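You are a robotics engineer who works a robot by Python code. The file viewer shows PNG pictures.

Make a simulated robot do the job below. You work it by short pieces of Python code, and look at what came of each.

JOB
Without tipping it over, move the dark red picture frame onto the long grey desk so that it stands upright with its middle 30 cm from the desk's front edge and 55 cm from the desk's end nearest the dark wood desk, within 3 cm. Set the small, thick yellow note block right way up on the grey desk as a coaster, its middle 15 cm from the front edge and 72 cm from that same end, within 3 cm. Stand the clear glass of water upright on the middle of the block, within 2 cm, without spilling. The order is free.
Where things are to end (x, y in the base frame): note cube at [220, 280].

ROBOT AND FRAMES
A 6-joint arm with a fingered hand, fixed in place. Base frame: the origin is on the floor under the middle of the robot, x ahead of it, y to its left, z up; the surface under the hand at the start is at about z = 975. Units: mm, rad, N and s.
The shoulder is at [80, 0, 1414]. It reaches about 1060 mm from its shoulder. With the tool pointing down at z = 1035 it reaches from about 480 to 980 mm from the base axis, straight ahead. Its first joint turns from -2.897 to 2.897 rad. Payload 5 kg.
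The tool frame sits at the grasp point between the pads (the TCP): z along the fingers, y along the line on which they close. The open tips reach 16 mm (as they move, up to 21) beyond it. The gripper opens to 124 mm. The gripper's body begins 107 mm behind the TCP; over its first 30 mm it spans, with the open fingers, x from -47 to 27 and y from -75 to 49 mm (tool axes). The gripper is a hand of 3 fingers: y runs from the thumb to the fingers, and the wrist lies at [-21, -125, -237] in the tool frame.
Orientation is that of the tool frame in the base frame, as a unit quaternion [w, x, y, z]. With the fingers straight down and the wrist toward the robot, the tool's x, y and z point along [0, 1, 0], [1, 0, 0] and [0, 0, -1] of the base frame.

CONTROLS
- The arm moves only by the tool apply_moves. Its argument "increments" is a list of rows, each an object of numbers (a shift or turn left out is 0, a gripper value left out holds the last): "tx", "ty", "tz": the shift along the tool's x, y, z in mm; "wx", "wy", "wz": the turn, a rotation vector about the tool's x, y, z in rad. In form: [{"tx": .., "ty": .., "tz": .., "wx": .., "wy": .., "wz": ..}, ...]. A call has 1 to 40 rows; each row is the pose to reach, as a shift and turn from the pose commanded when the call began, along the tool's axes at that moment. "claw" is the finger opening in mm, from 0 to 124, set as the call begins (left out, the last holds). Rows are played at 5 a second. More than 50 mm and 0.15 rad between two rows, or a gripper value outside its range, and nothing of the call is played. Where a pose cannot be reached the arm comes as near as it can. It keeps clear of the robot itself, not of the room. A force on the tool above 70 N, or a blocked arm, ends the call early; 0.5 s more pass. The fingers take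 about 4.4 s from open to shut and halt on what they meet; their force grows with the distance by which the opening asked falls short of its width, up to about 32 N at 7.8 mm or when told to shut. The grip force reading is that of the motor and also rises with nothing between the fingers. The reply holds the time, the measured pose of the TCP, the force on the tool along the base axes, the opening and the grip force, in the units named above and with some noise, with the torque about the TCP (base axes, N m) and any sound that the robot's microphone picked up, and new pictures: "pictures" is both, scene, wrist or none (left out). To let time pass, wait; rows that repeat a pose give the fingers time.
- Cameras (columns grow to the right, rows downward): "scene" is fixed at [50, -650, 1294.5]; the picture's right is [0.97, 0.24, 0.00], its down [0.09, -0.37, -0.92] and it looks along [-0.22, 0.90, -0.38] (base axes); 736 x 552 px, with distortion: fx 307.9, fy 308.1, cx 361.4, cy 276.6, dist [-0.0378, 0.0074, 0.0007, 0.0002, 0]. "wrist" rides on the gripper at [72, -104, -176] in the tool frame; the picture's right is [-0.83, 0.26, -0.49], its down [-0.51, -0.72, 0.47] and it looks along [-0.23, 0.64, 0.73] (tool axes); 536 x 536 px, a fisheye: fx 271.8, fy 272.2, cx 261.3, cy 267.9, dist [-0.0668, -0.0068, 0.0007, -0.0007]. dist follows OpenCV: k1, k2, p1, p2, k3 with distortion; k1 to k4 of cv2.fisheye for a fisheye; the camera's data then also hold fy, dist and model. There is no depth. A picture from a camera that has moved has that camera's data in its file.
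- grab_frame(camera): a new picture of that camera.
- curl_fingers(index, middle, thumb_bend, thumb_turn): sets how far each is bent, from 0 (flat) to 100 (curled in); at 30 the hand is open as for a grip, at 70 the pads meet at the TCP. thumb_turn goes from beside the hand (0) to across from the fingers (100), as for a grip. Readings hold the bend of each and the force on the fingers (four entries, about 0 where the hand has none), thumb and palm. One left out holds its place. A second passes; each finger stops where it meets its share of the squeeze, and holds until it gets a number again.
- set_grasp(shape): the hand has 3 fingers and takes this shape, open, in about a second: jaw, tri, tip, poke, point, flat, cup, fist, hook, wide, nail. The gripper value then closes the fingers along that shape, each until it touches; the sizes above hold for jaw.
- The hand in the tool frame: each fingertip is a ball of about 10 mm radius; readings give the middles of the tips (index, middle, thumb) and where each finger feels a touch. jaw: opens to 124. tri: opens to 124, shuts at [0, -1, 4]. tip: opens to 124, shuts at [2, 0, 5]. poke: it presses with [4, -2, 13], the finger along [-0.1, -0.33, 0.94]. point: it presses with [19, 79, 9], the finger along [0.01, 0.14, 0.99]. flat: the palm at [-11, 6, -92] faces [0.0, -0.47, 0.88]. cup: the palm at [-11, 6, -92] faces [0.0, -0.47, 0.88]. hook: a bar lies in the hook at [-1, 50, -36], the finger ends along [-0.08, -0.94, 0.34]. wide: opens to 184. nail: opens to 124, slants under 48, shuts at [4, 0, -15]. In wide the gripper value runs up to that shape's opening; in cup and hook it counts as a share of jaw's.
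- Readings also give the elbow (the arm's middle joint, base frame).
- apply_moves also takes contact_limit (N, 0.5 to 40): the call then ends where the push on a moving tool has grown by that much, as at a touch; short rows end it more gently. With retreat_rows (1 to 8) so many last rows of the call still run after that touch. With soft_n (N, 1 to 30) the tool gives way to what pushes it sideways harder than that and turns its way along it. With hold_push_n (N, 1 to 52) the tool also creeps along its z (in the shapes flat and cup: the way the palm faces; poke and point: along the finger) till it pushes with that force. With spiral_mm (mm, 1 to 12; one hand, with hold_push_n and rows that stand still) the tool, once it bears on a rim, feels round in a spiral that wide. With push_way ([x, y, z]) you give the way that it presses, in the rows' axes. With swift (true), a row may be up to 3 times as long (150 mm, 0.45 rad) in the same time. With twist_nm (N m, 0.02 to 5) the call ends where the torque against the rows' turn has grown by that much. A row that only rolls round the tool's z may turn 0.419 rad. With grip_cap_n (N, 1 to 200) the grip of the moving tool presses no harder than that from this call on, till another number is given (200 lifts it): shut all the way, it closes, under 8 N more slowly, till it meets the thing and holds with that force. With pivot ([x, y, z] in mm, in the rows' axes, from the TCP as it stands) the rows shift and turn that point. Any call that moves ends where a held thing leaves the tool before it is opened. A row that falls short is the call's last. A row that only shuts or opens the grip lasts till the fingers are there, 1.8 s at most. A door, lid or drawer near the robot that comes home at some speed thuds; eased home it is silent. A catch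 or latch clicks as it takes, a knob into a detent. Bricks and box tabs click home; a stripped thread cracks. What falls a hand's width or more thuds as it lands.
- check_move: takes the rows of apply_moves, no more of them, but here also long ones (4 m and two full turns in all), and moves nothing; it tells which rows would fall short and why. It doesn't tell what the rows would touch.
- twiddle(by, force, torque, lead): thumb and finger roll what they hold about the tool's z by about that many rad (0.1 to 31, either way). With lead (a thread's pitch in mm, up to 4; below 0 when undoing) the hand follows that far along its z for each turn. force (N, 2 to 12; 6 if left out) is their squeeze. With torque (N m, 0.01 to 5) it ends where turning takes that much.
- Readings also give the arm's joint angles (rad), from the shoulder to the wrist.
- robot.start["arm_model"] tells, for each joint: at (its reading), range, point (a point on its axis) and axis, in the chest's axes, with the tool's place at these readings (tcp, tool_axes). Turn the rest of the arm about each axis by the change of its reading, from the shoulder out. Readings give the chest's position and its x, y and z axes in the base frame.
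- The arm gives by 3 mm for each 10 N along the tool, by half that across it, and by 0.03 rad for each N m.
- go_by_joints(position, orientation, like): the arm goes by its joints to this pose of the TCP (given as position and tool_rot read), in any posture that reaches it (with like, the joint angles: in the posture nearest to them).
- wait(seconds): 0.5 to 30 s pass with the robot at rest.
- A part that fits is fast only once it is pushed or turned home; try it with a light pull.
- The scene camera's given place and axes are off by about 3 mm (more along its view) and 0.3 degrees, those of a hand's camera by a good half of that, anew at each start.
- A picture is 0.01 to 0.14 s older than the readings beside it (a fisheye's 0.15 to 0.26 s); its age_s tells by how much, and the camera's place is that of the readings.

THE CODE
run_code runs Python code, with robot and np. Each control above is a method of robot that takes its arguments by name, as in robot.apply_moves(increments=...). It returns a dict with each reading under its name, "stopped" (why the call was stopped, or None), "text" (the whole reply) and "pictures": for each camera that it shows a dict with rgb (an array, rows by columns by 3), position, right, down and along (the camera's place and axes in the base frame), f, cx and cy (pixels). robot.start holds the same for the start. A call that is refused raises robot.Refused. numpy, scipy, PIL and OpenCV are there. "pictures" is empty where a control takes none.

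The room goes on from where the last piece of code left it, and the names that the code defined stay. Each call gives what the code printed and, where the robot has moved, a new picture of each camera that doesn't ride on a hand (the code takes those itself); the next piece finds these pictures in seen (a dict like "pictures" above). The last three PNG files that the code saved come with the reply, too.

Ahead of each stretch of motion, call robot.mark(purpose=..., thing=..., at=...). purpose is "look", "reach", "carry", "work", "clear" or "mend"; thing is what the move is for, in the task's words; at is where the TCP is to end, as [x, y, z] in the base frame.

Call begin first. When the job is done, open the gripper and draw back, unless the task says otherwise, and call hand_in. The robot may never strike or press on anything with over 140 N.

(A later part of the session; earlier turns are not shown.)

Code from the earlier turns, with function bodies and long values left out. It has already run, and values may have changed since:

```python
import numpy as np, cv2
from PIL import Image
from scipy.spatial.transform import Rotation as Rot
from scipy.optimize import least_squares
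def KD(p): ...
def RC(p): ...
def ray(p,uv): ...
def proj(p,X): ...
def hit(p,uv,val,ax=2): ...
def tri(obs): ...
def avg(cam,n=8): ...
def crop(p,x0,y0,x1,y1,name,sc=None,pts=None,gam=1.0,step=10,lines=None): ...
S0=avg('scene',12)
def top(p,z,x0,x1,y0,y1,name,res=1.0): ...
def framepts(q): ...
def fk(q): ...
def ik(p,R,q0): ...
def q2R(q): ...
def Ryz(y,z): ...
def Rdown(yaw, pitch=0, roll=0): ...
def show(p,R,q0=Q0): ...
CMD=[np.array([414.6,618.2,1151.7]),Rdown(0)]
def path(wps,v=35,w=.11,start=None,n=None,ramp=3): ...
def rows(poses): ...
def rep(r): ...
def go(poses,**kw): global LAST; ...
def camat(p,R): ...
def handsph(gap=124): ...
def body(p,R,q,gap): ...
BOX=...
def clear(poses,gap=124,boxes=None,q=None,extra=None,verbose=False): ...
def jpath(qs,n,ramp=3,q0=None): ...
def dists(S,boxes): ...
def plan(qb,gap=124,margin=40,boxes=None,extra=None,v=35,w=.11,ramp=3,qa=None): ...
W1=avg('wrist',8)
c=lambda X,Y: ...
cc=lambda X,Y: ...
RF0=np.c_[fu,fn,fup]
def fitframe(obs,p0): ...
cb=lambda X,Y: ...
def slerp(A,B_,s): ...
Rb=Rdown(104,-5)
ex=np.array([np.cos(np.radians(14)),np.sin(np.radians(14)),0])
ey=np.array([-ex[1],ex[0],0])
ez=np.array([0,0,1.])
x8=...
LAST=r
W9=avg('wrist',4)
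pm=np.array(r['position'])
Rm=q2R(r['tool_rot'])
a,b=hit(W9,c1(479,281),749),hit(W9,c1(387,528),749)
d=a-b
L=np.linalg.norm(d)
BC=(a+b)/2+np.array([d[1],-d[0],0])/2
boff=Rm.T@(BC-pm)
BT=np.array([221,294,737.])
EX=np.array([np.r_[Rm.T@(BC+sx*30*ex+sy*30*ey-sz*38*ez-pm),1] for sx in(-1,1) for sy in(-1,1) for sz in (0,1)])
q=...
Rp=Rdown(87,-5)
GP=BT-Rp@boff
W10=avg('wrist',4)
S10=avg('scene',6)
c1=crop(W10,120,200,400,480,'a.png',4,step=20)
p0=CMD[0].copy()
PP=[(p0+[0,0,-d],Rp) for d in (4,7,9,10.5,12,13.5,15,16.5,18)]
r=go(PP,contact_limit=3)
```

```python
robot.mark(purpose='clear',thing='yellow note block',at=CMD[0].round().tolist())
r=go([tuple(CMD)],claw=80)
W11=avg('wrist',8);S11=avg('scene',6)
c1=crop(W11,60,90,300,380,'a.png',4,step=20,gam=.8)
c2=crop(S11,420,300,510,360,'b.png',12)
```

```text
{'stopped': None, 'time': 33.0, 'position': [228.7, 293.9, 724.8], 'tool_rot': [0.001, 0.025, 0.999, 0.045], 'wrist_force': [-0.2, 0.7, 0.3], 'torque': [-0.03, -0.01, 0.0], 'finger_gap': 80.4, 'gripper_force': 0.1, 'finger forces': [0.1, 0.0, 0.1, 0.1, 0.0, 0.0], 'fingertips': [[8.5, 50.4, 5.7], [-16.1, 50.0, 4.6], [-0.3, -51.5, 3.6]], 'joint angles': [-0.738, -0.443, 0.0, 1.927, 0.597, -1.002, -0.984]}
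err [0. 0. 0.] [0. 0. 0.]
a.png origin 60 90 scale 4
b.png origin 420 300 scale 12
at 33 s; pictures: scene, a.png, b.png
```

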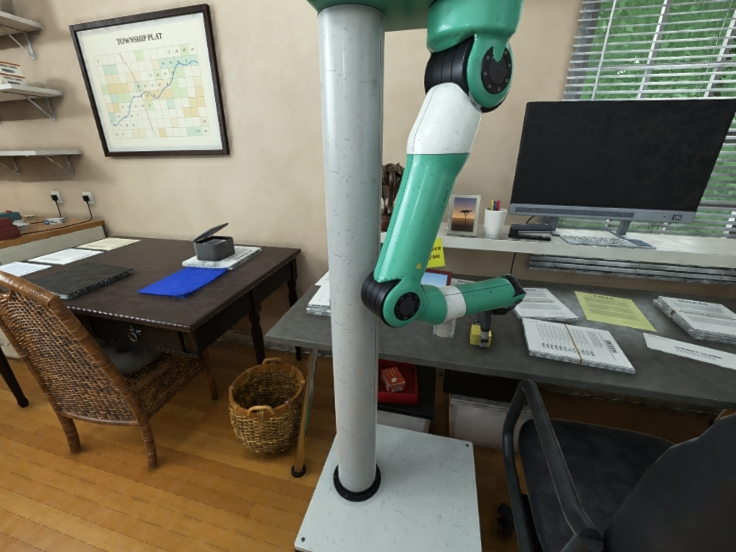

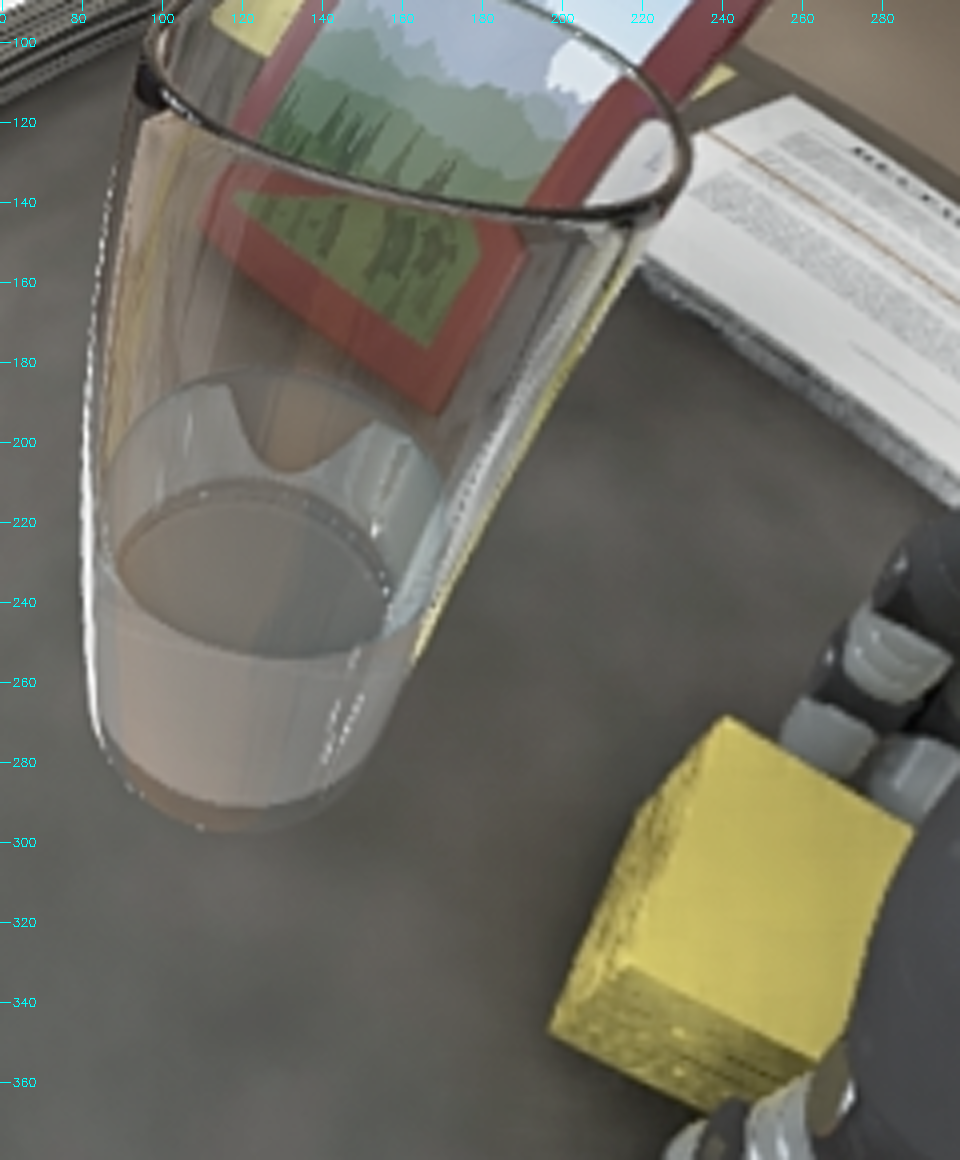

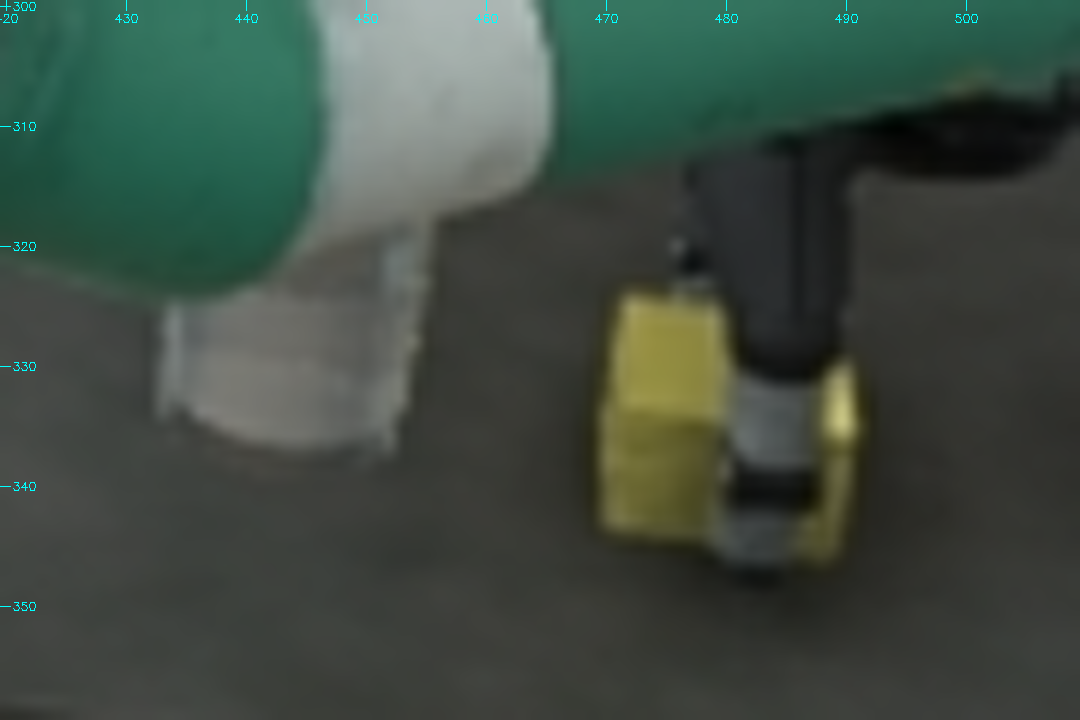

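```python
for k,o in dict(tbl=[(W11,c1(723,713)),(S11,c2(620,294))],tfl=[(W11,c1(631,963)),(S11,c2(603,413))],bfl=[(W11,c1(548,1033)),(S11,c2(598,535))]).items():print(k,tri(o))
a,b=hit(W11,c1(723,713),738.5),hit(W11,c1(631,963),738.5);d=a-b;BC=(a+b)/2+np.array([d[1],-d[0],0])/2;print('block',BC,np.linalg.norm(d),hit(W11,c1(548,1033),700))
print('scene',hit(S11,c2(598,535),700),hit(S11,c2(840,565),700))
rim=[(W11,c1(*q)) for q in [(150,45),(160,100),(240,147),(340,184),(460,210),(580,215),(660,198),(684,155),(650,85),(580,30)]]
c3w=lambda X,Y:np.array([(X+.5)/14-.5+260,(Y+.5)/14-.5+475])
rim+=[(W1,c3w(*q)) for q in [(313,610),(530,454),(768,595),(535,747),(380,495),(700,700)]]
rim+=[(S0,cb(*q)) for q in [(163,232),(260,193),(385,255),(300,292)]]
base=[(W11,c1(*q)) for q in [(103,755),(140,800),(200,828),(260,831),(320,805),(360,765)]]
def circ(obs,x,y,z,R):
    out=[]
    for c,uv in obs:
        th=np.linspace(0,2*np.pi,2000);u=proj(c,np.c_[x+R*np.cos(th),y+R*np.sin(th),np.full(2000,z)]);h=hit(c,uv,z)
        out.append(np.linalg.norm(u-uv,axis=1).min()*np.sign(np.hypot(h[0]-x,h[1]-y)-R))
    return np.array(out)
s=least_squares(lambda x:np.r_[circ(rim,*x[:4]),circ(base,x[0],x[1],701,x[4])],[106,300,838,37,30],diff_step=1e-4);print(s.x,s.fun.round(1));GL=s.x
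print('edge',[hit(W11,np.array(u),700) for u in []])
Image.fromarray(W11['rgb']).resize((1072,1072),Image.LANCZOS).save('w.png')
```

```text
tbl (array([193.144, 317.749, 743.223]), array([ 0.215,  0.06 , -0.942,  0.201]))
tfl (array([191.708, 262.166, 739.913]), array([-0.231, -0.069,  1.156, -0.195]))
bfl (array([191.291, 262.343, 699.324]), array([ 0.063,  0.023, -0.274,  0.022]))
block [222.893 291.551 738.5  ] 59.23399043170876 [191.107 262.039 700.   ]
scene [191.929 261.623 700.   ] [255.531 262.38  700.   ]
[102.526 297.246 837.856  36.794  33.471] [-1.4  1.4 -0.2 -0.2 -0.1 -0.2  0.6 -0.4  0.3  0.9 -0.4  0.9  0.3 -0.7  0.7 -0.6 -1.1  0.6  0.5 -0.7  0.3  0.8  0.5  0.3 -0.9 -0.9]
edge []
at 33 s; pictures: w.png
```

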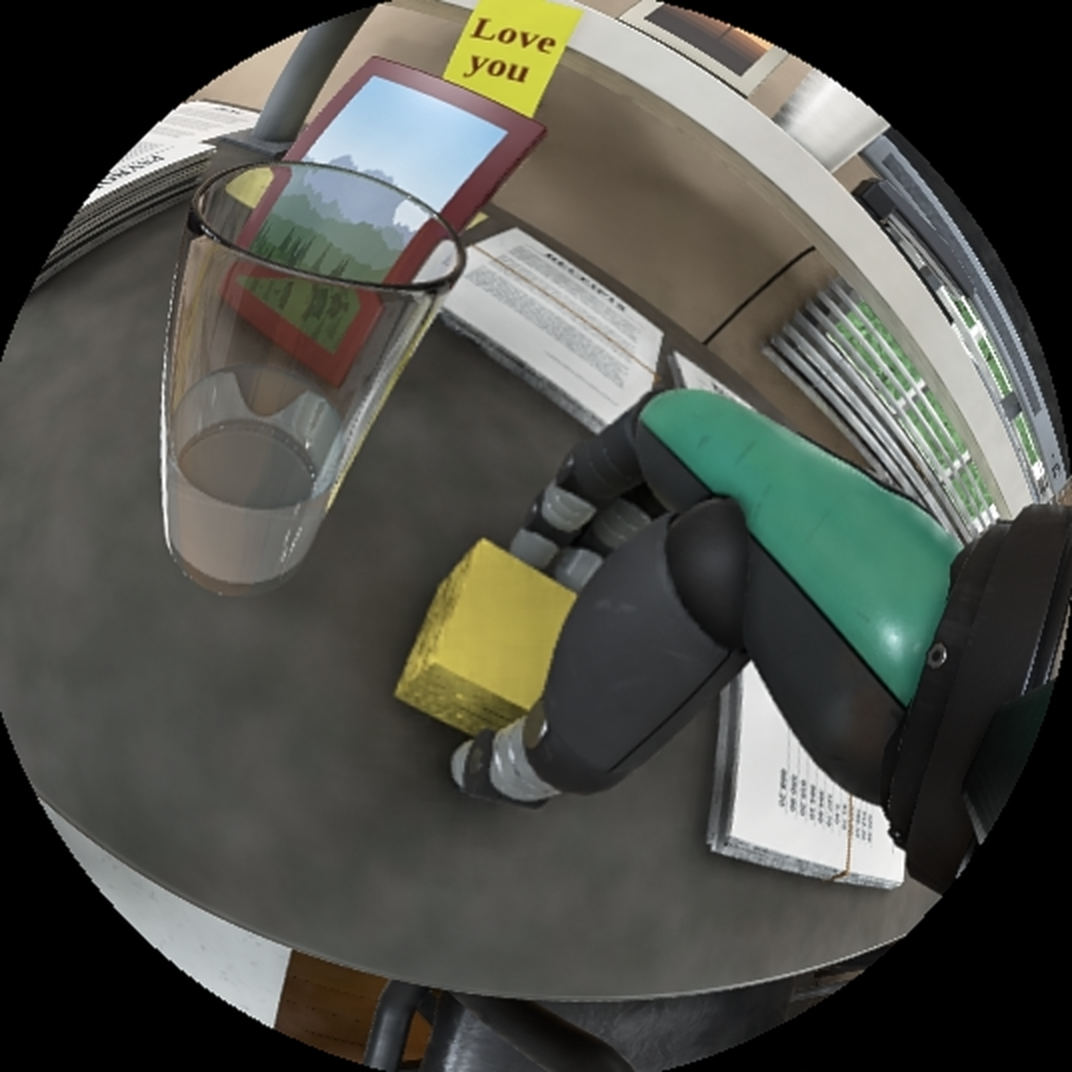

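```python
Rq=Rdown(87,0);GG=np.array([102.6,297.4,814.])+2.5*Rq[:,0];tx=Rq[:,0]
p0,Rc=CMD
PP=path([(p0+[-2,-1,48],slerp(Rc,Rq,.4)),(GG-92*tx+[0,0,10],Rq),(GG-45*tx+[0,0,14],Rq),(GG,Rq)],v=20,ramp=4)
q=np.array(LAST['joint angles'])
for i,(p,R) in enumerate(PP):
    q,e=ik(p,R,q);S=body(p,R,q,min(118,80+8*i));rr=np.hypot(S[:,0]-102.6,S[:,1]-297.4)
    print(i,p.round(),(np.hypot(np.maximum(0,rr-38),np.maximum(0,S[:,2]-839))-S[:,3]).min().round(),(np.hypot(S[:,0]+129,S[:,1])-S[:,3]-60).min().round(),round(e,1))
robot.mark(purpose='reach',thing='clear glass of water',at=GG.round().tolist())
r=go(PP,claw=118)
W12=avg('wrist',6);S12=avg('scene',6)
c1=crop(W12,140,200,400,460,'a.png',4,step=20,gam=.8,lines=[np.c_[102.6+37*np.cos(np.linspace(0,6.3,30)),297.4+37*np.sin(np.linspace(0,6.3,30)),np.full(30,838)]])
c2=crop(S12,400,260,520,360,'b.png',9)
```

```text
0 [229. 294. 728.] 62.0 21.0 0.0
1 [229. 294. 738.] 62.0 22.0 0.0
2 [228. 293. 752.] 63.0 23.0 0.0
3 [227. 293. 768.] 64.0 24.0 0.0
4 [224. 293. 785.] 66.0 27.0 0.0
5 [216. 293. 802.] 67.0 33.0 0.0
6 [204. 293. 817.] 65.0 40.0 0.0
7 [192. 293. 824.] 57.0 47.0 0.0
8 [176. 293. 826.] 46.0 54.0 0.0
9 [158. 294. 828.] 34.0 63.0 0.0
10 [141. 295. 828.] 26.0 71.0 0.0
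11 [125. 296. 825.] 18.0 78.0 0.0
12 [112. 297. 820.] 14.0 82.0 0.0
13 [103. 297. 816.] 13.0 85.0 0.0
14 [100. 298. 814.] 12.0 86.0 0.0
{'stopped': None, 'time': 36.3, 'position': [99.4, 297.3, 813.7], 'tool_rot': [-0.001, 0.026, 1.0, 0.0], 'wrist_force': [0.2, -0.2, 0.1], 'torque': [-0.02, -0.04, 0.03], 'finger_gap': 115.9, 'gripper_force': 0.0, 'finger forces': [0.0, 0.0, 0.0, 0.0, 0.1, 0.1], 'fingertips': [[9.6, 69.1, 4.6], [-15.9, 67.5, 4.8], [0.1, -70.9, 3.6]], 'joint angles': [-1.375, -0.579, 0.0, 2.276, 0.098, -1.059, -0.161]}
err [-0.703 -0.231 -0.3  ] [0.    0.002 0.   ]
a.png origin 140 200 scale 4
b.png origin 400 260 scale 9
at 36 s; pictures: scene, a.png, b.png
```

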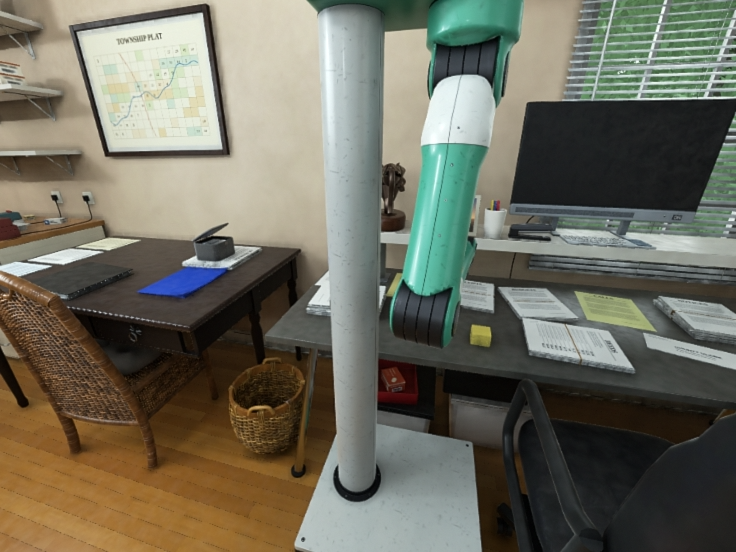

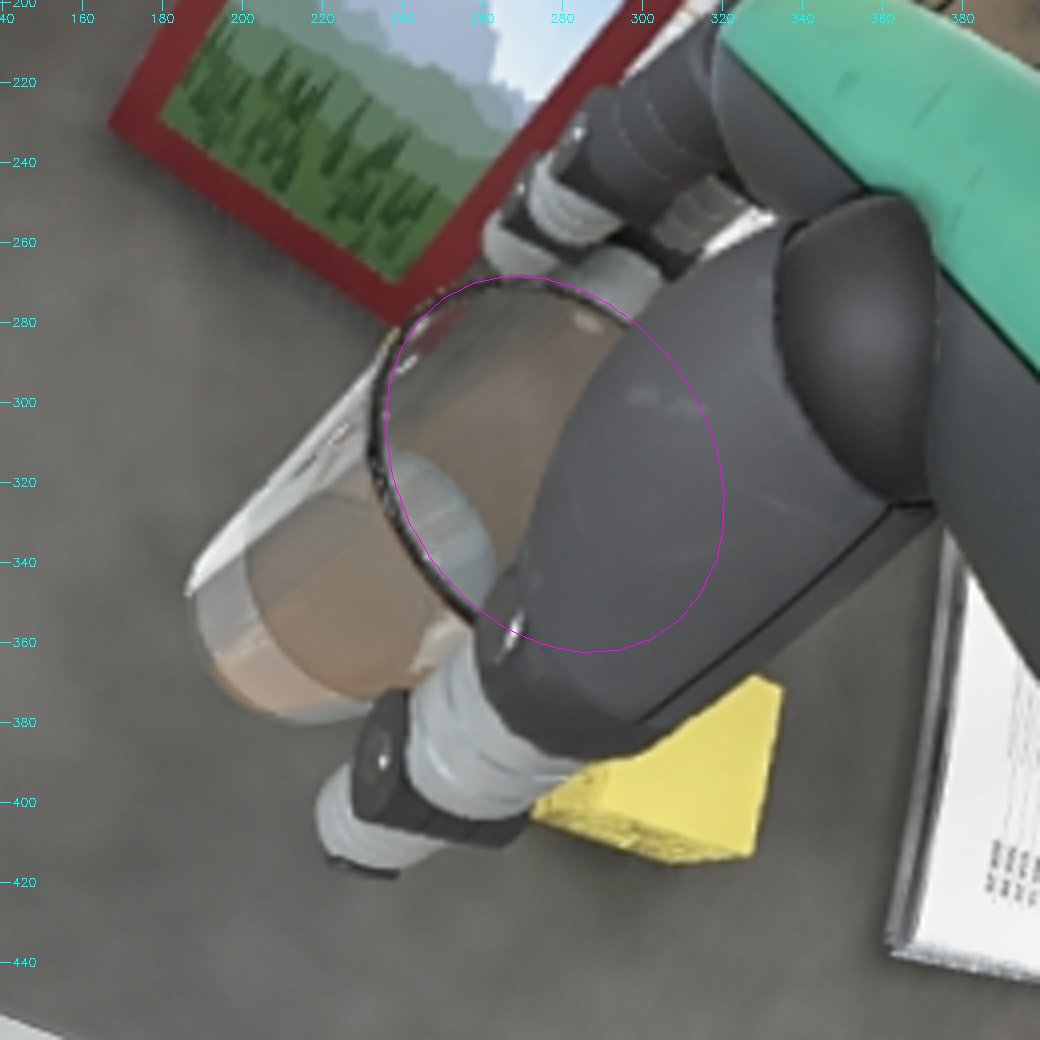

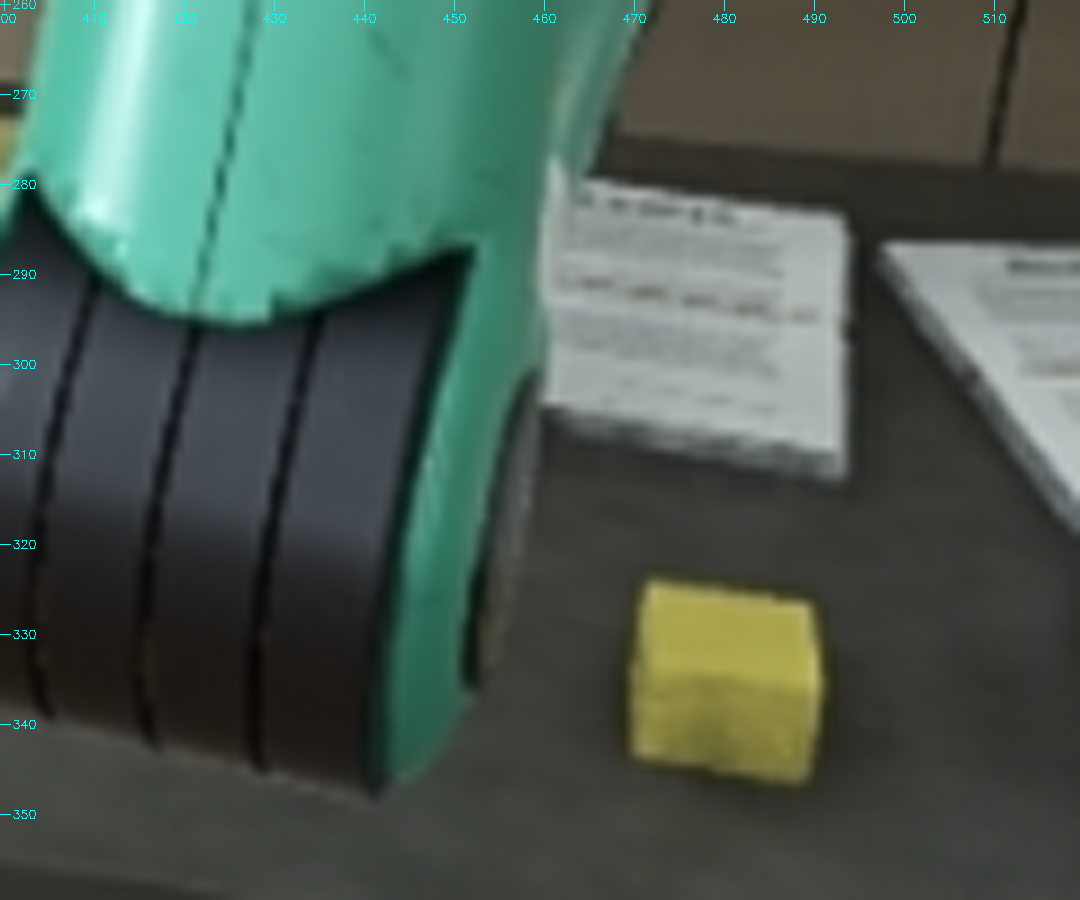

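```python
r=go([tuple(CMD)]*3,claw=0,grip_cap_n=20);print(r.get('touch'))
W13=avg('wrist',6)
ring=lambda x,y,z,R:np.c_[x+R*np.cos(np.linspace(0,6.3,30)),y+R*np.sin(np.linspace(0,6.3,30)),np.full(30,z)]
c1=crop(W13,140,200,400,460,'a.png',4,step=20,gam=.8,lines=[ring(102.6,297.4,838,37),ring(102.6,297.4,701,33.4)])
```

```text
{'stopped': None, 'time': 40.1, 'position': [99.9, 298.3, 812.3], 'tool_rot': [-0.002, 0.026, 1.0, -0.001], 'wrist_force': [-0.5, -0.5, 0.8], 'torque': [-0.07, 0.0, 0.01], 'finger_gap': 62.5, 'gripper_force': 20.4, 'finger forces': [11.7, 6.8, 0.1, 0.0, 18.9, 0.0], 'fingertips': [[9.0, 38.9, 4.9], [-16.1, 39.8, 5.1], [0.4, -45.6, 3.8]], 'joint angles': [-1.375, -0.578, 0.0, 2.274, 0.099, -1.063, -0.161]}
err [-0.203  0.769 -1.7  ] [-0.002  0.004  0.   ]
[[7.4, 32.0, 5.5], [-14.4, 33.0, 3.6], [-1.2, -37.7, 2.6]]
a.png origin 140 200 scale 4
at 40 s; pictures: scene, a.png
```

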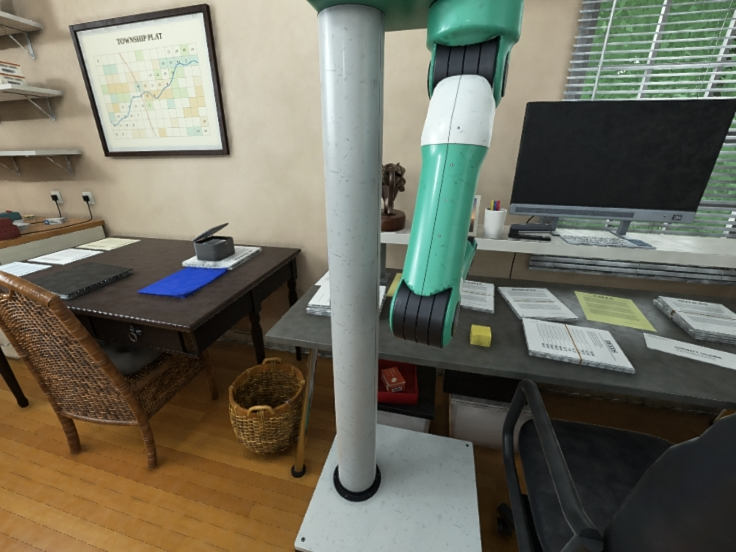

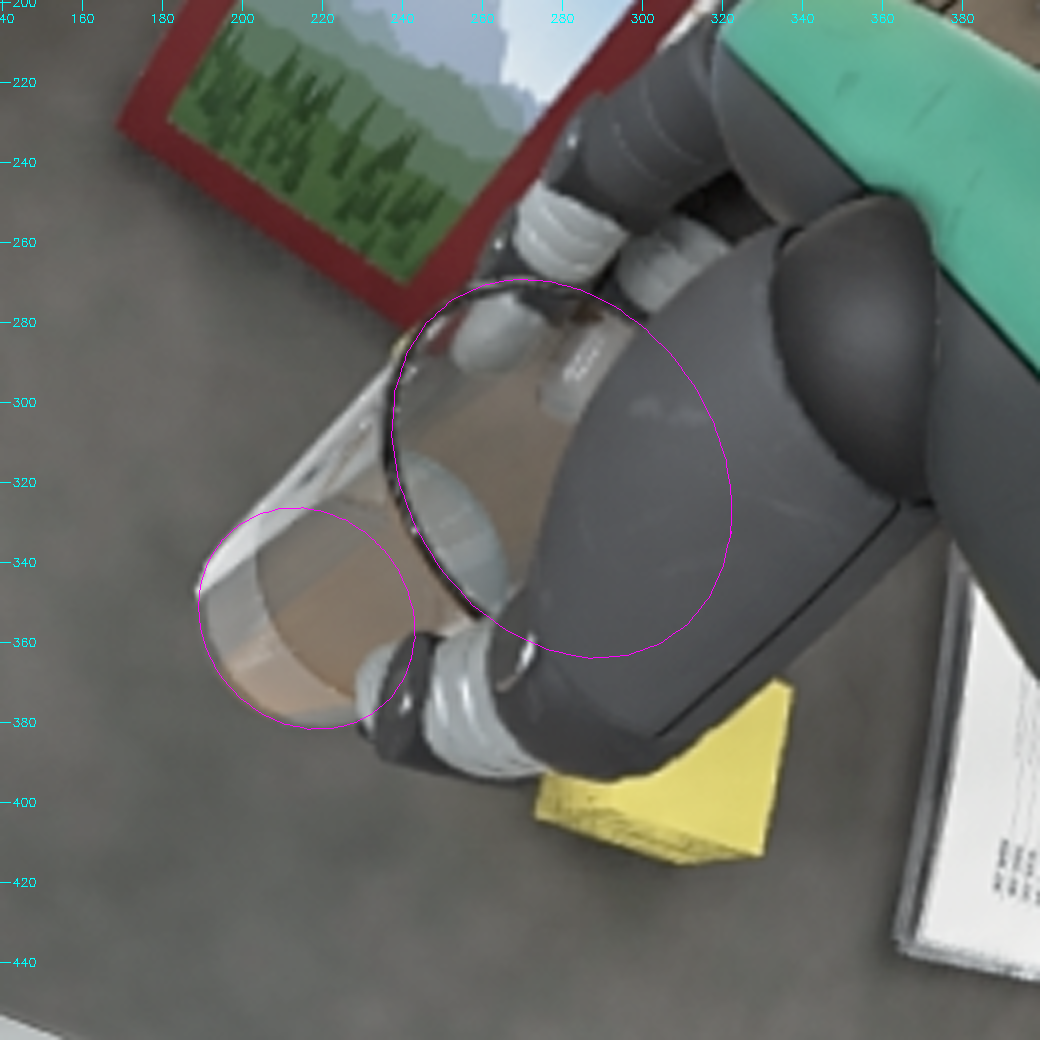

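```python
print(hit(W13,c1(795,686),739),hit(W13,c1(764,856),739),hit(W13,c1(533,818),700),hit(W13,c1(678,866),700))
print([hit(S12,c2(*q),739) for q in [(647,579),(812,599),(824,694),(631,670)]])
pm=np.array(r['position']);goff=pm-np.array([102.3,297.6,700])
BC=np.array([222.5,291.3,739.]);GT=BC+goff;print(GT)
p0=CMD[0]
PP=path([(p0+[2,0,24],Rq),(p0+[24,-1,56],Rq),(p0+[70,-3,66],Rq),(GT+[-8,0,24],Rq),(GT+[0,0,15],Rq)],v=15,ramp=4)
print(np.array([p for p,R in PP]).round())
robot.mark(purpose='carry',thing='clear glass of water',at=GT.round().tolist())
r=go(PP);print(r.get('touch'))
W14=avg('wrist',6);S14=avg('scene',6)
g=np.array(r['position'])-goff
c1=crop(W14,140,200,400,460,'a.png',4,step=20,gam=.8,lines=[ring(g[0],g[1],g[2]+138,37),ring(g[0],g[1],g[2]+1,33.4)])
c2=crop(S14,430,260,550,360,'b.png',9)
```

```text
[253.338 319.306 739.   ] [250.346 259.394 739.   ] [188.918 261.663 700.   ] [247.915 258.251 700.   ]
[array([198.293, 328.524, 739.   ]), array([258.413, 328.119, 739.   ]), array([254.129, 261.174, 739.   ]), array([187.646, 261.192, 739.   ])]
[220.1 292.  851.3]
[[100. 298. 817.]
 [101. 298. 825.]
 [102. 298. 836.]
 [105. 297. 848.]
 [114. 297. 861.]
 [123. 297. 870.]
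 [134. 296. 874.]
 [148. 296. 878.]
 [162. 295. 880.]
 [176. 294. 880.]
 [191. 293. 879.]
 [204. 292. 877.]
 [213. 292. 875.]
 [219. 292. 869.]
 [220. 292. 866.]]
{'stopped': None, 'time': 43.4, 'position': [221.0, 293.3, 866.9], 'tool_rot': [-0.002, 0.027, 1.0, -0.001], 'wrist_force': [0.2, 0.4, -4.4], 'torque': [0.03, 0.02, 0.02], 'finger_gap': 62.2, 'gripper_force': 20.2, 'finger forces': [11.6, 6.9, 0.0, 0.1, 18.7, 0.0], 'fingertips': [[9.0, 38.9, 4.9], [-16.1, 39.8, 5.1], [0.4, -45.6, 3.8]], 'joint angles': [-0.82, -0.415, 0.0, 2.327, 0.405, -1.405, -0.658]}
err [0.9 1.3 0.6] [-0.002  0.004 -0.002]
[[6.2, 32.2, 4.8], [-14.5, 32.6, 3.8], [-1.3, -37.0, 2.9]]
a.png origin 140 200 scale 4
b.png origin 430 260 scale 9
at 43 s; pictures: scene, a.png, b.png
```

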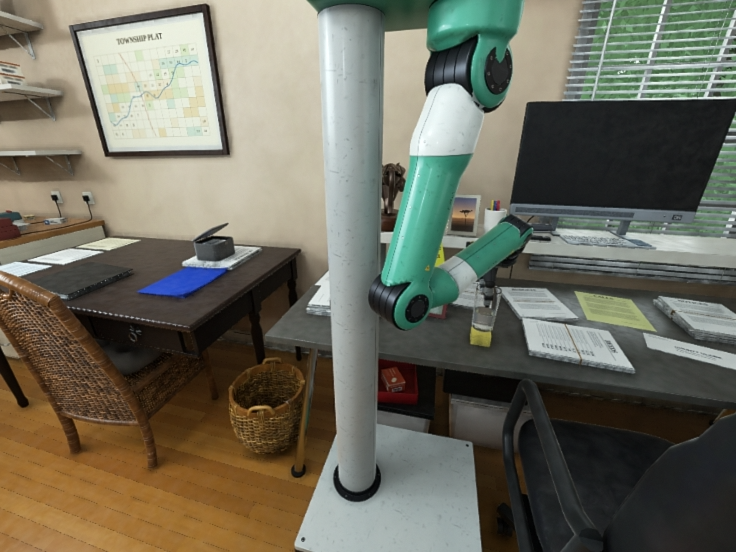

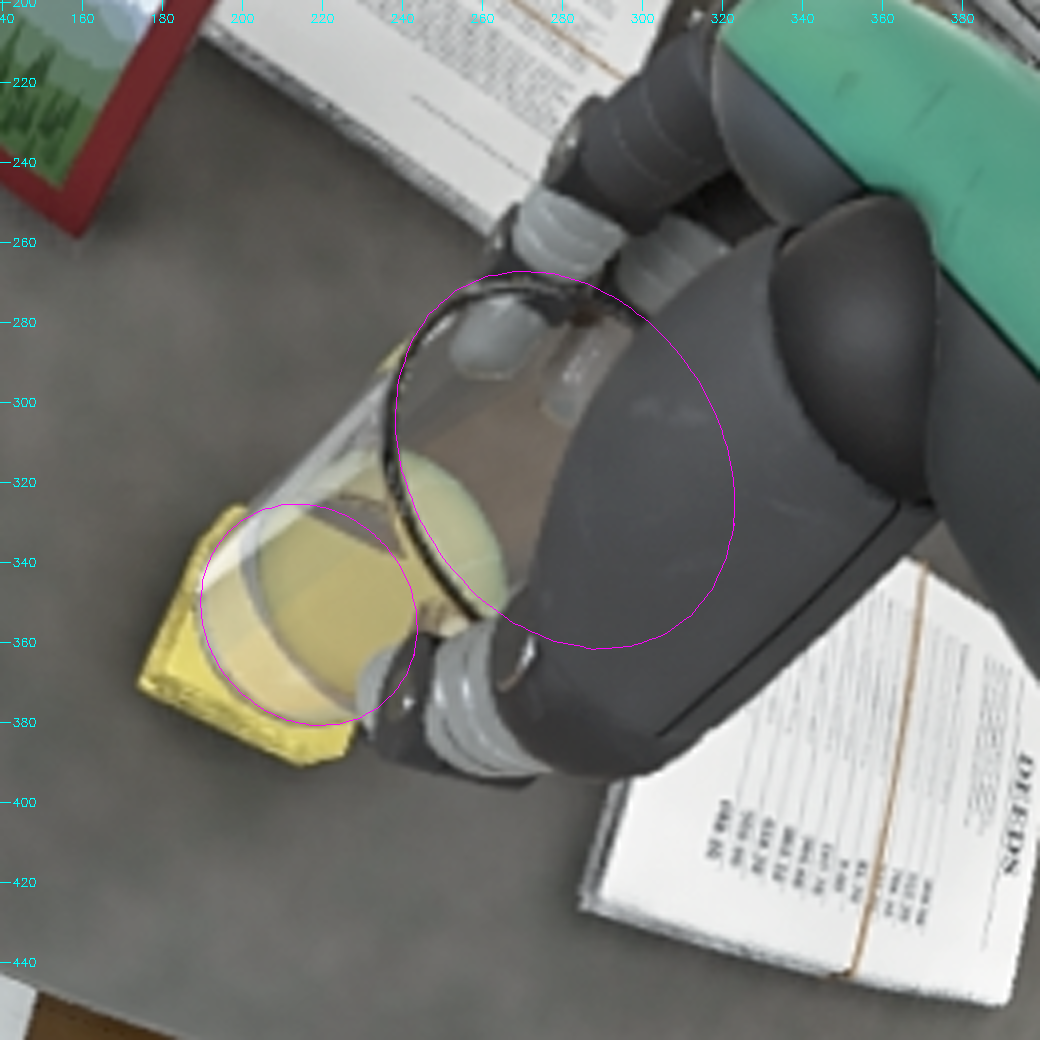

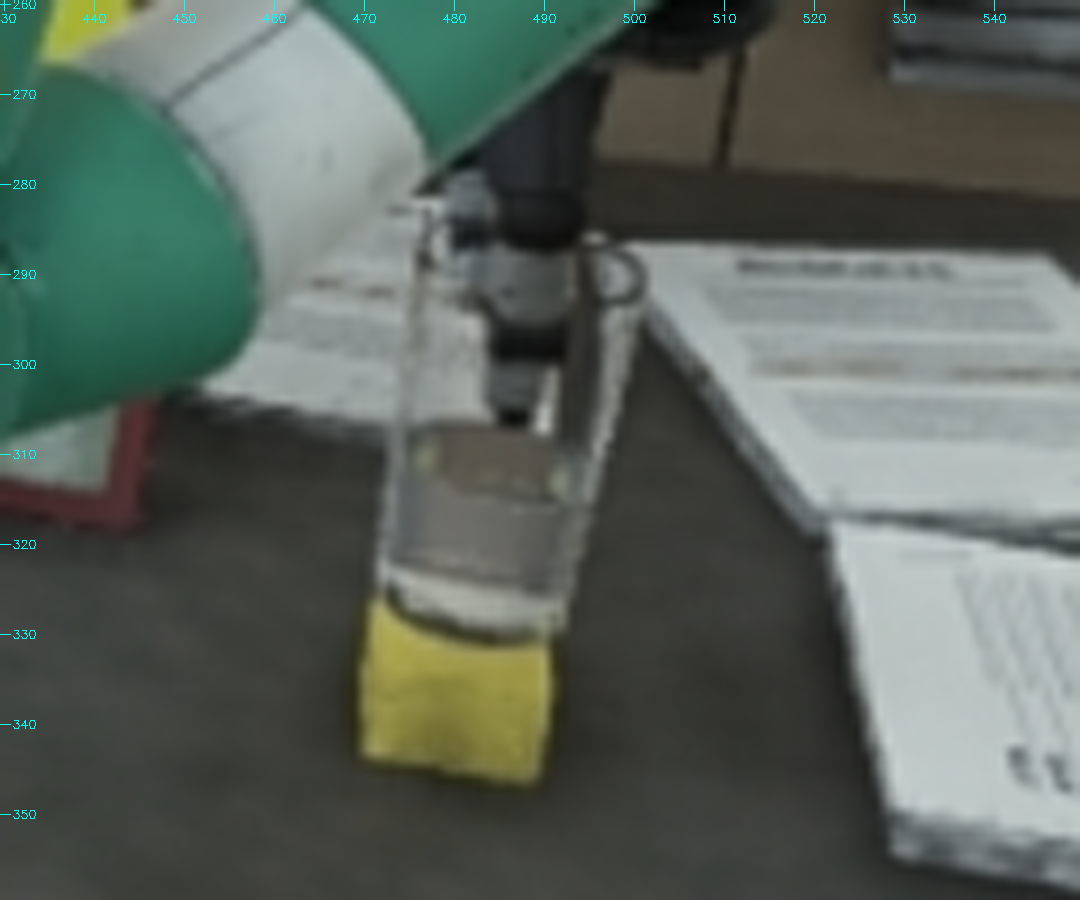

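```python
p0=CMD[0].copy()
PP=[(p0+[-1.5*min(1,d/8),-1*min(1,d/8),-d],Rq) for d in (3.5,7,10,12,13.3,14.5,15.7,17,18.3,19.6,21,22)]
r=go(PP,contact_limit=4)
W15=avg('wrist',6);S15=avg('scene',6)
g=np.array(r['position'])-goff;print(g)
c1=crop(W15,140,200,400,460,'a.png',4,step=20,gam=.8)
c2=crop(S15,430,260,550,360,'b.png',9)
```

```text
time: 45.5
position: [217.4, 291.9, 853.7]
tool_rot: [-0.002, 0.027, 1.0, -0.002]
wrist_force: [-0.3, -0.5, -2.7]
torque: [-0.04, 0.04, 0.05]
finger_gap: 62.2
gripper_force: 20.1
shape: jaw
bend: [51.0, 51.0, 49.0, 100.0]
finger forces: [11.6, 6.7, 0.0, 0.0, 18.6, 0.0]
fingertips: [[9.0, 38.9, 4.9], [-16.1, 39.8, 5.1], [0.4, -45.6, 3.8]]
touch: [[6.6, 31.8, 4.6], [-14.6, 33.2, 4.1], [-1.5, -36.8, 3.2]]
joint angles: [-0.826, -0.428, 0.0, 2.302, 0.403, -1.368, -0.668]
elbow: [-9.1, -100.4, 1022.1]
joints allow a turn about the tool's z of: [1.745, -1.047]
chest position: [0.6, 0.6, 1412.8]
chest axes: [[1.0, 0.0, 0.0], [0.0, 1.0, -0.0001], [0.0, 0.0001, 1.0]]
stopped in row 8: the force on the tool changed by as much as was asked; the commanded pose now lies on the row's line, as far along as the tool got
err [-1.2  0.9  9.4] [-0.004  0.004 -0.002]
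[219.8 291.2 741.4]
a.png origin 140 200 scale 4
b.png origin 430 260 scale 9
at 46 s; pictures: scene, a.png, b.png
```

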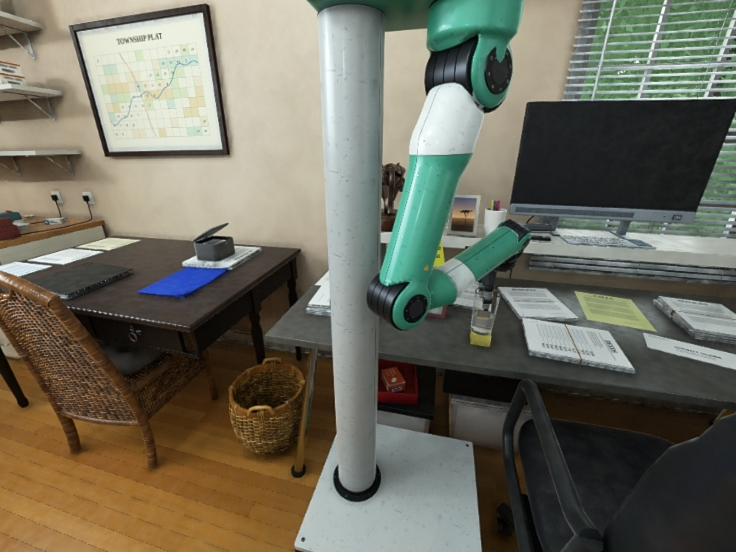

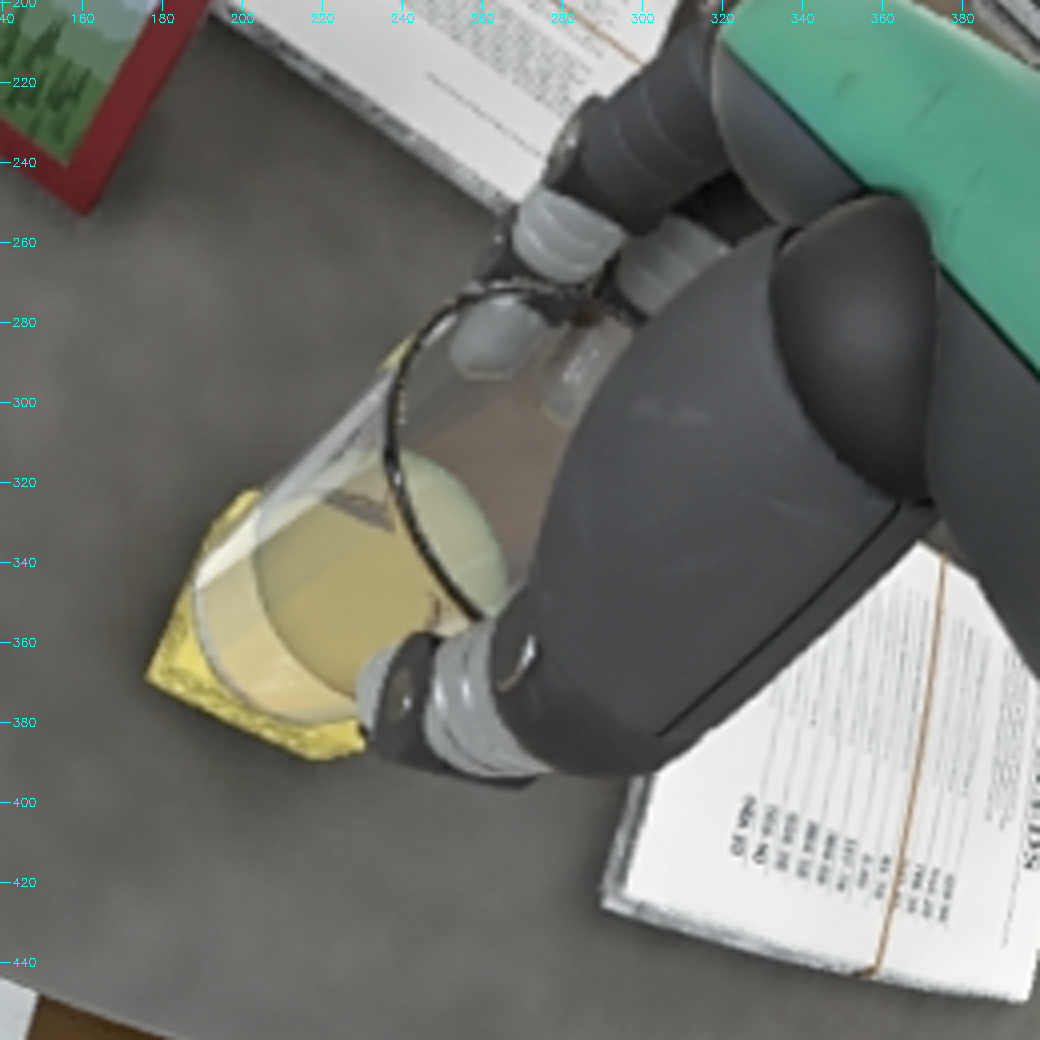

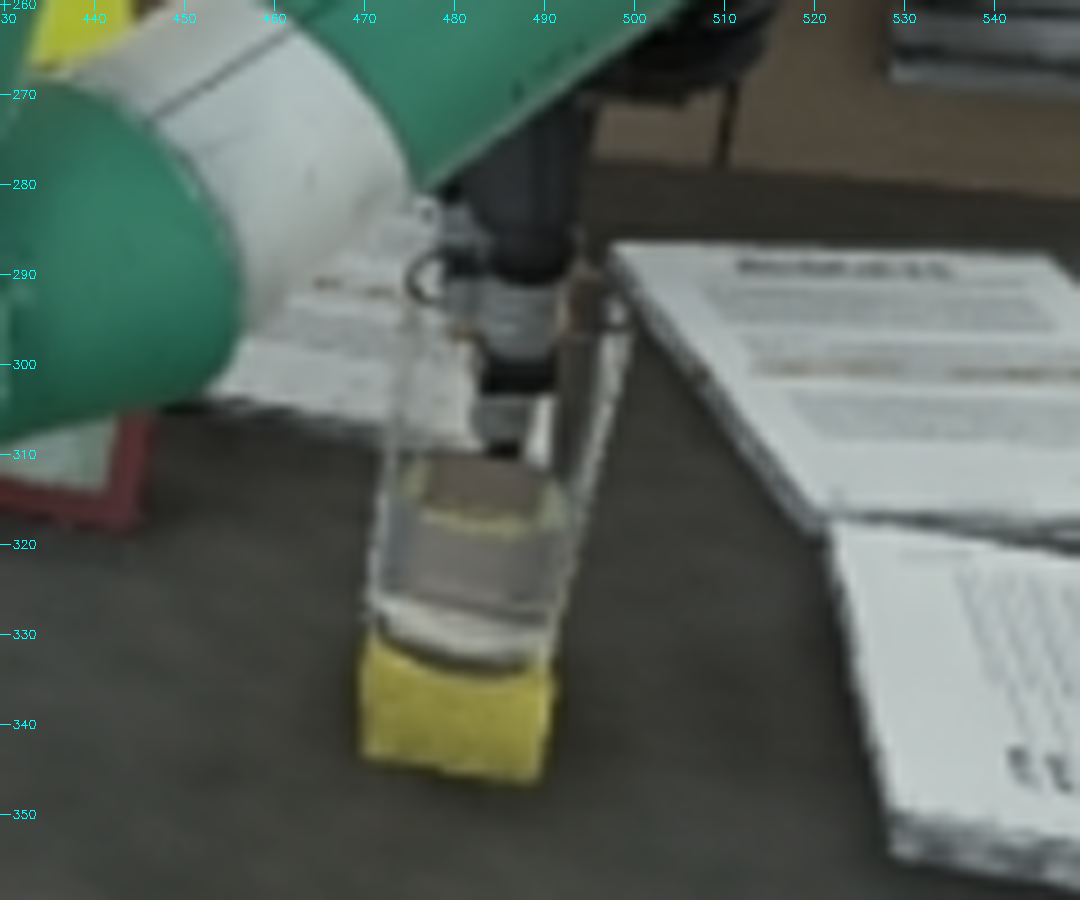

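```python
END=CMD[0]+[0,0,95]
robot.mark(purpose='clear',thing='clear glass of water',at=END.round().tolist())
r=go([tuple(CMD)],claw=106)
W16=avg('wrist',6);S16=avg('scene',6)
c1=crop(W16,140,200,400,460,'a.png',4,step=20,gam=.8,lines=[ring(220,291,877,37),ring(220,291,740,33.4)])
PP=path([(END,CMD[1])],v=22);clear(PP,106)
```

```text
{'stopped': None, 'time': 47.0, 'position': [217.8, 292.1, 853.3], 'tool_rot': [-0.001, 0.027, 1.0, -0.001], 'wrist_force': [-0.1, 0.0, 0.2], 'torque': [0.02, -0.01, 0.0], 'finger_gap': 107.4, 'gripper_force': 0.1, 'finger forces': [0.0, 0.0, 0.0, 0.1, 0.0, 0.0], 'fingertips': [[8.6, 62.9, 5.2], [-16.3, 61.9, 4.3], [-0.8, -64.5, 4.4]], 'joint angles': [-0.826, -0.428, 0.0, 2.3, 0.405, -1.367, -0.67]}
err [ 0.4  0.2 -0.4] [ 0.002 -0.002  0.   ]
a.png origin 140 200 scale 4
8 rows; ik err 0.0 max dq 0.05 q end [-0.829 -0.332  0.     2.512  0.394 -1.651 -0.547] {'glass': (60, 0), 'column': (6, 0), 'frame': (84, 0)}
at 47 s; pictures: scene, a.png
```

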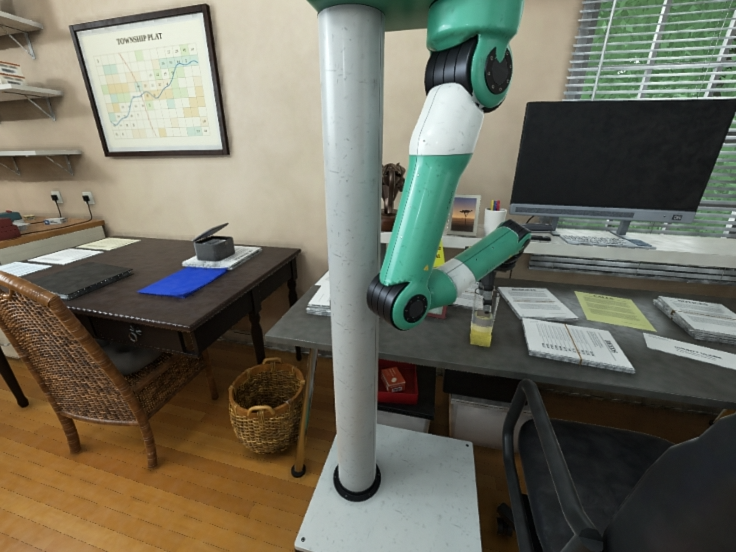

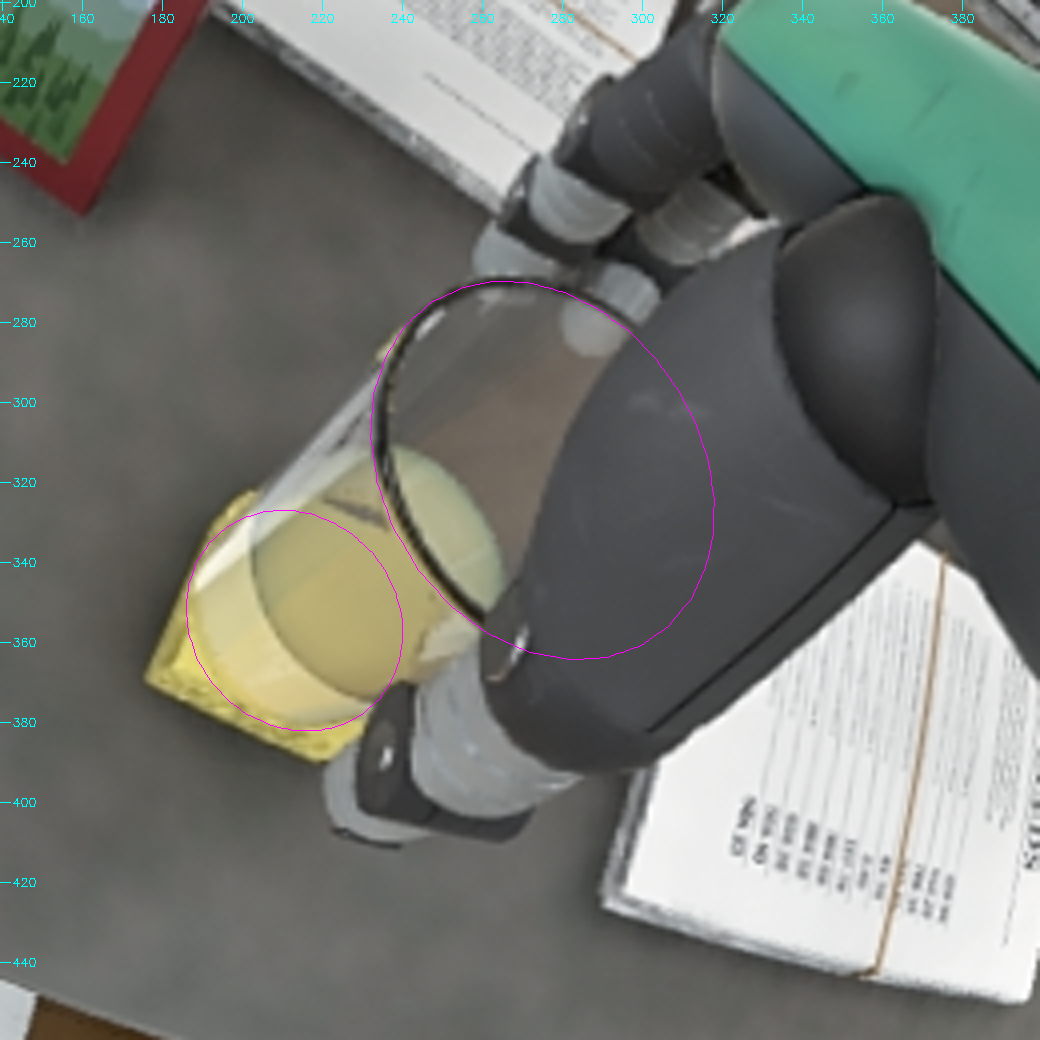

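```python
p0,Rc=CMD;END=p0+[95,12,135]
PP=path([(p0+[4,0,58],Rc),(END,Rc)],v=25);clear(PP,106)
robot.mark(purpose='clear',thing='clear glass of water',at=END.round().tolist())
r=go(PP)
W17=avg('wrist',6);S17=avg('scene',10)
c2=crop(S17,380,150,660,390,'b.png',4,step=20)
Image.fromarray(W17['rgb']).resize((1072,1072),Image.LANCZOS).save('w.png')
df=np.abs(S17['rgb'].astype(float)-S0['rgb']).max(2)
Image.fromarray(np.clip(df*4,0,255).astype(np.uint8)).resize((1104,828)).save('d.png')
Rx=Rot.from_rotvec(x8[3:]).as_matrix()@RF0;m=x8[:3]+Rx@[0,5.5,-89.5]
print('frame middle',m,'from front',m[1]-151,'from end',m[0]+500)
print('block from front',291-151,'from end',222+500)
```

```text
11 rows; ik err 0.0 max dq 0.06 q end [-0.626 -0.058  0.     2.405  0.511 -1.869 -0.617] {'glass': (60, 0), 'column': (6, 0), 'frame': (84, 0)}
{'stopped': None, 'time': 49.6, 'position': [313.6, 302.6, 989.8], 'tool_rot': [-0.002, 0.027, 1.0, -0.001], 'wrist_force': [0.6, 0.3, -0.7], 'torque': [-0.03, 0.01, 0.01], 'finger_gap': 107.5, 'gripper_force': 0.0, 'finger forces': [0.0, 0.0, 0.0, 0.0, 0.0, 0.1], 'fingertips': [[8.6, 62.9, 5.2], [-16.3, 61.9, 4.3], [-0.8, -64.5, 4.4]], 'joint angles': [-0.62, -0.056, 0.0, 2.407, 0.518, -1.874, -0.618]}
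err [ 1.2 -1.3  1.1] [ 0.002 -0.    -0.   ]
b.png origin 380 150 scale 4
frame middle [ 54.934 449.238 784.901] from front 298.23840844668314 from end 554.933683705985
block from front 140 from end 722
at 50 s; pictures: scene, b.png, w.png, d.png
```

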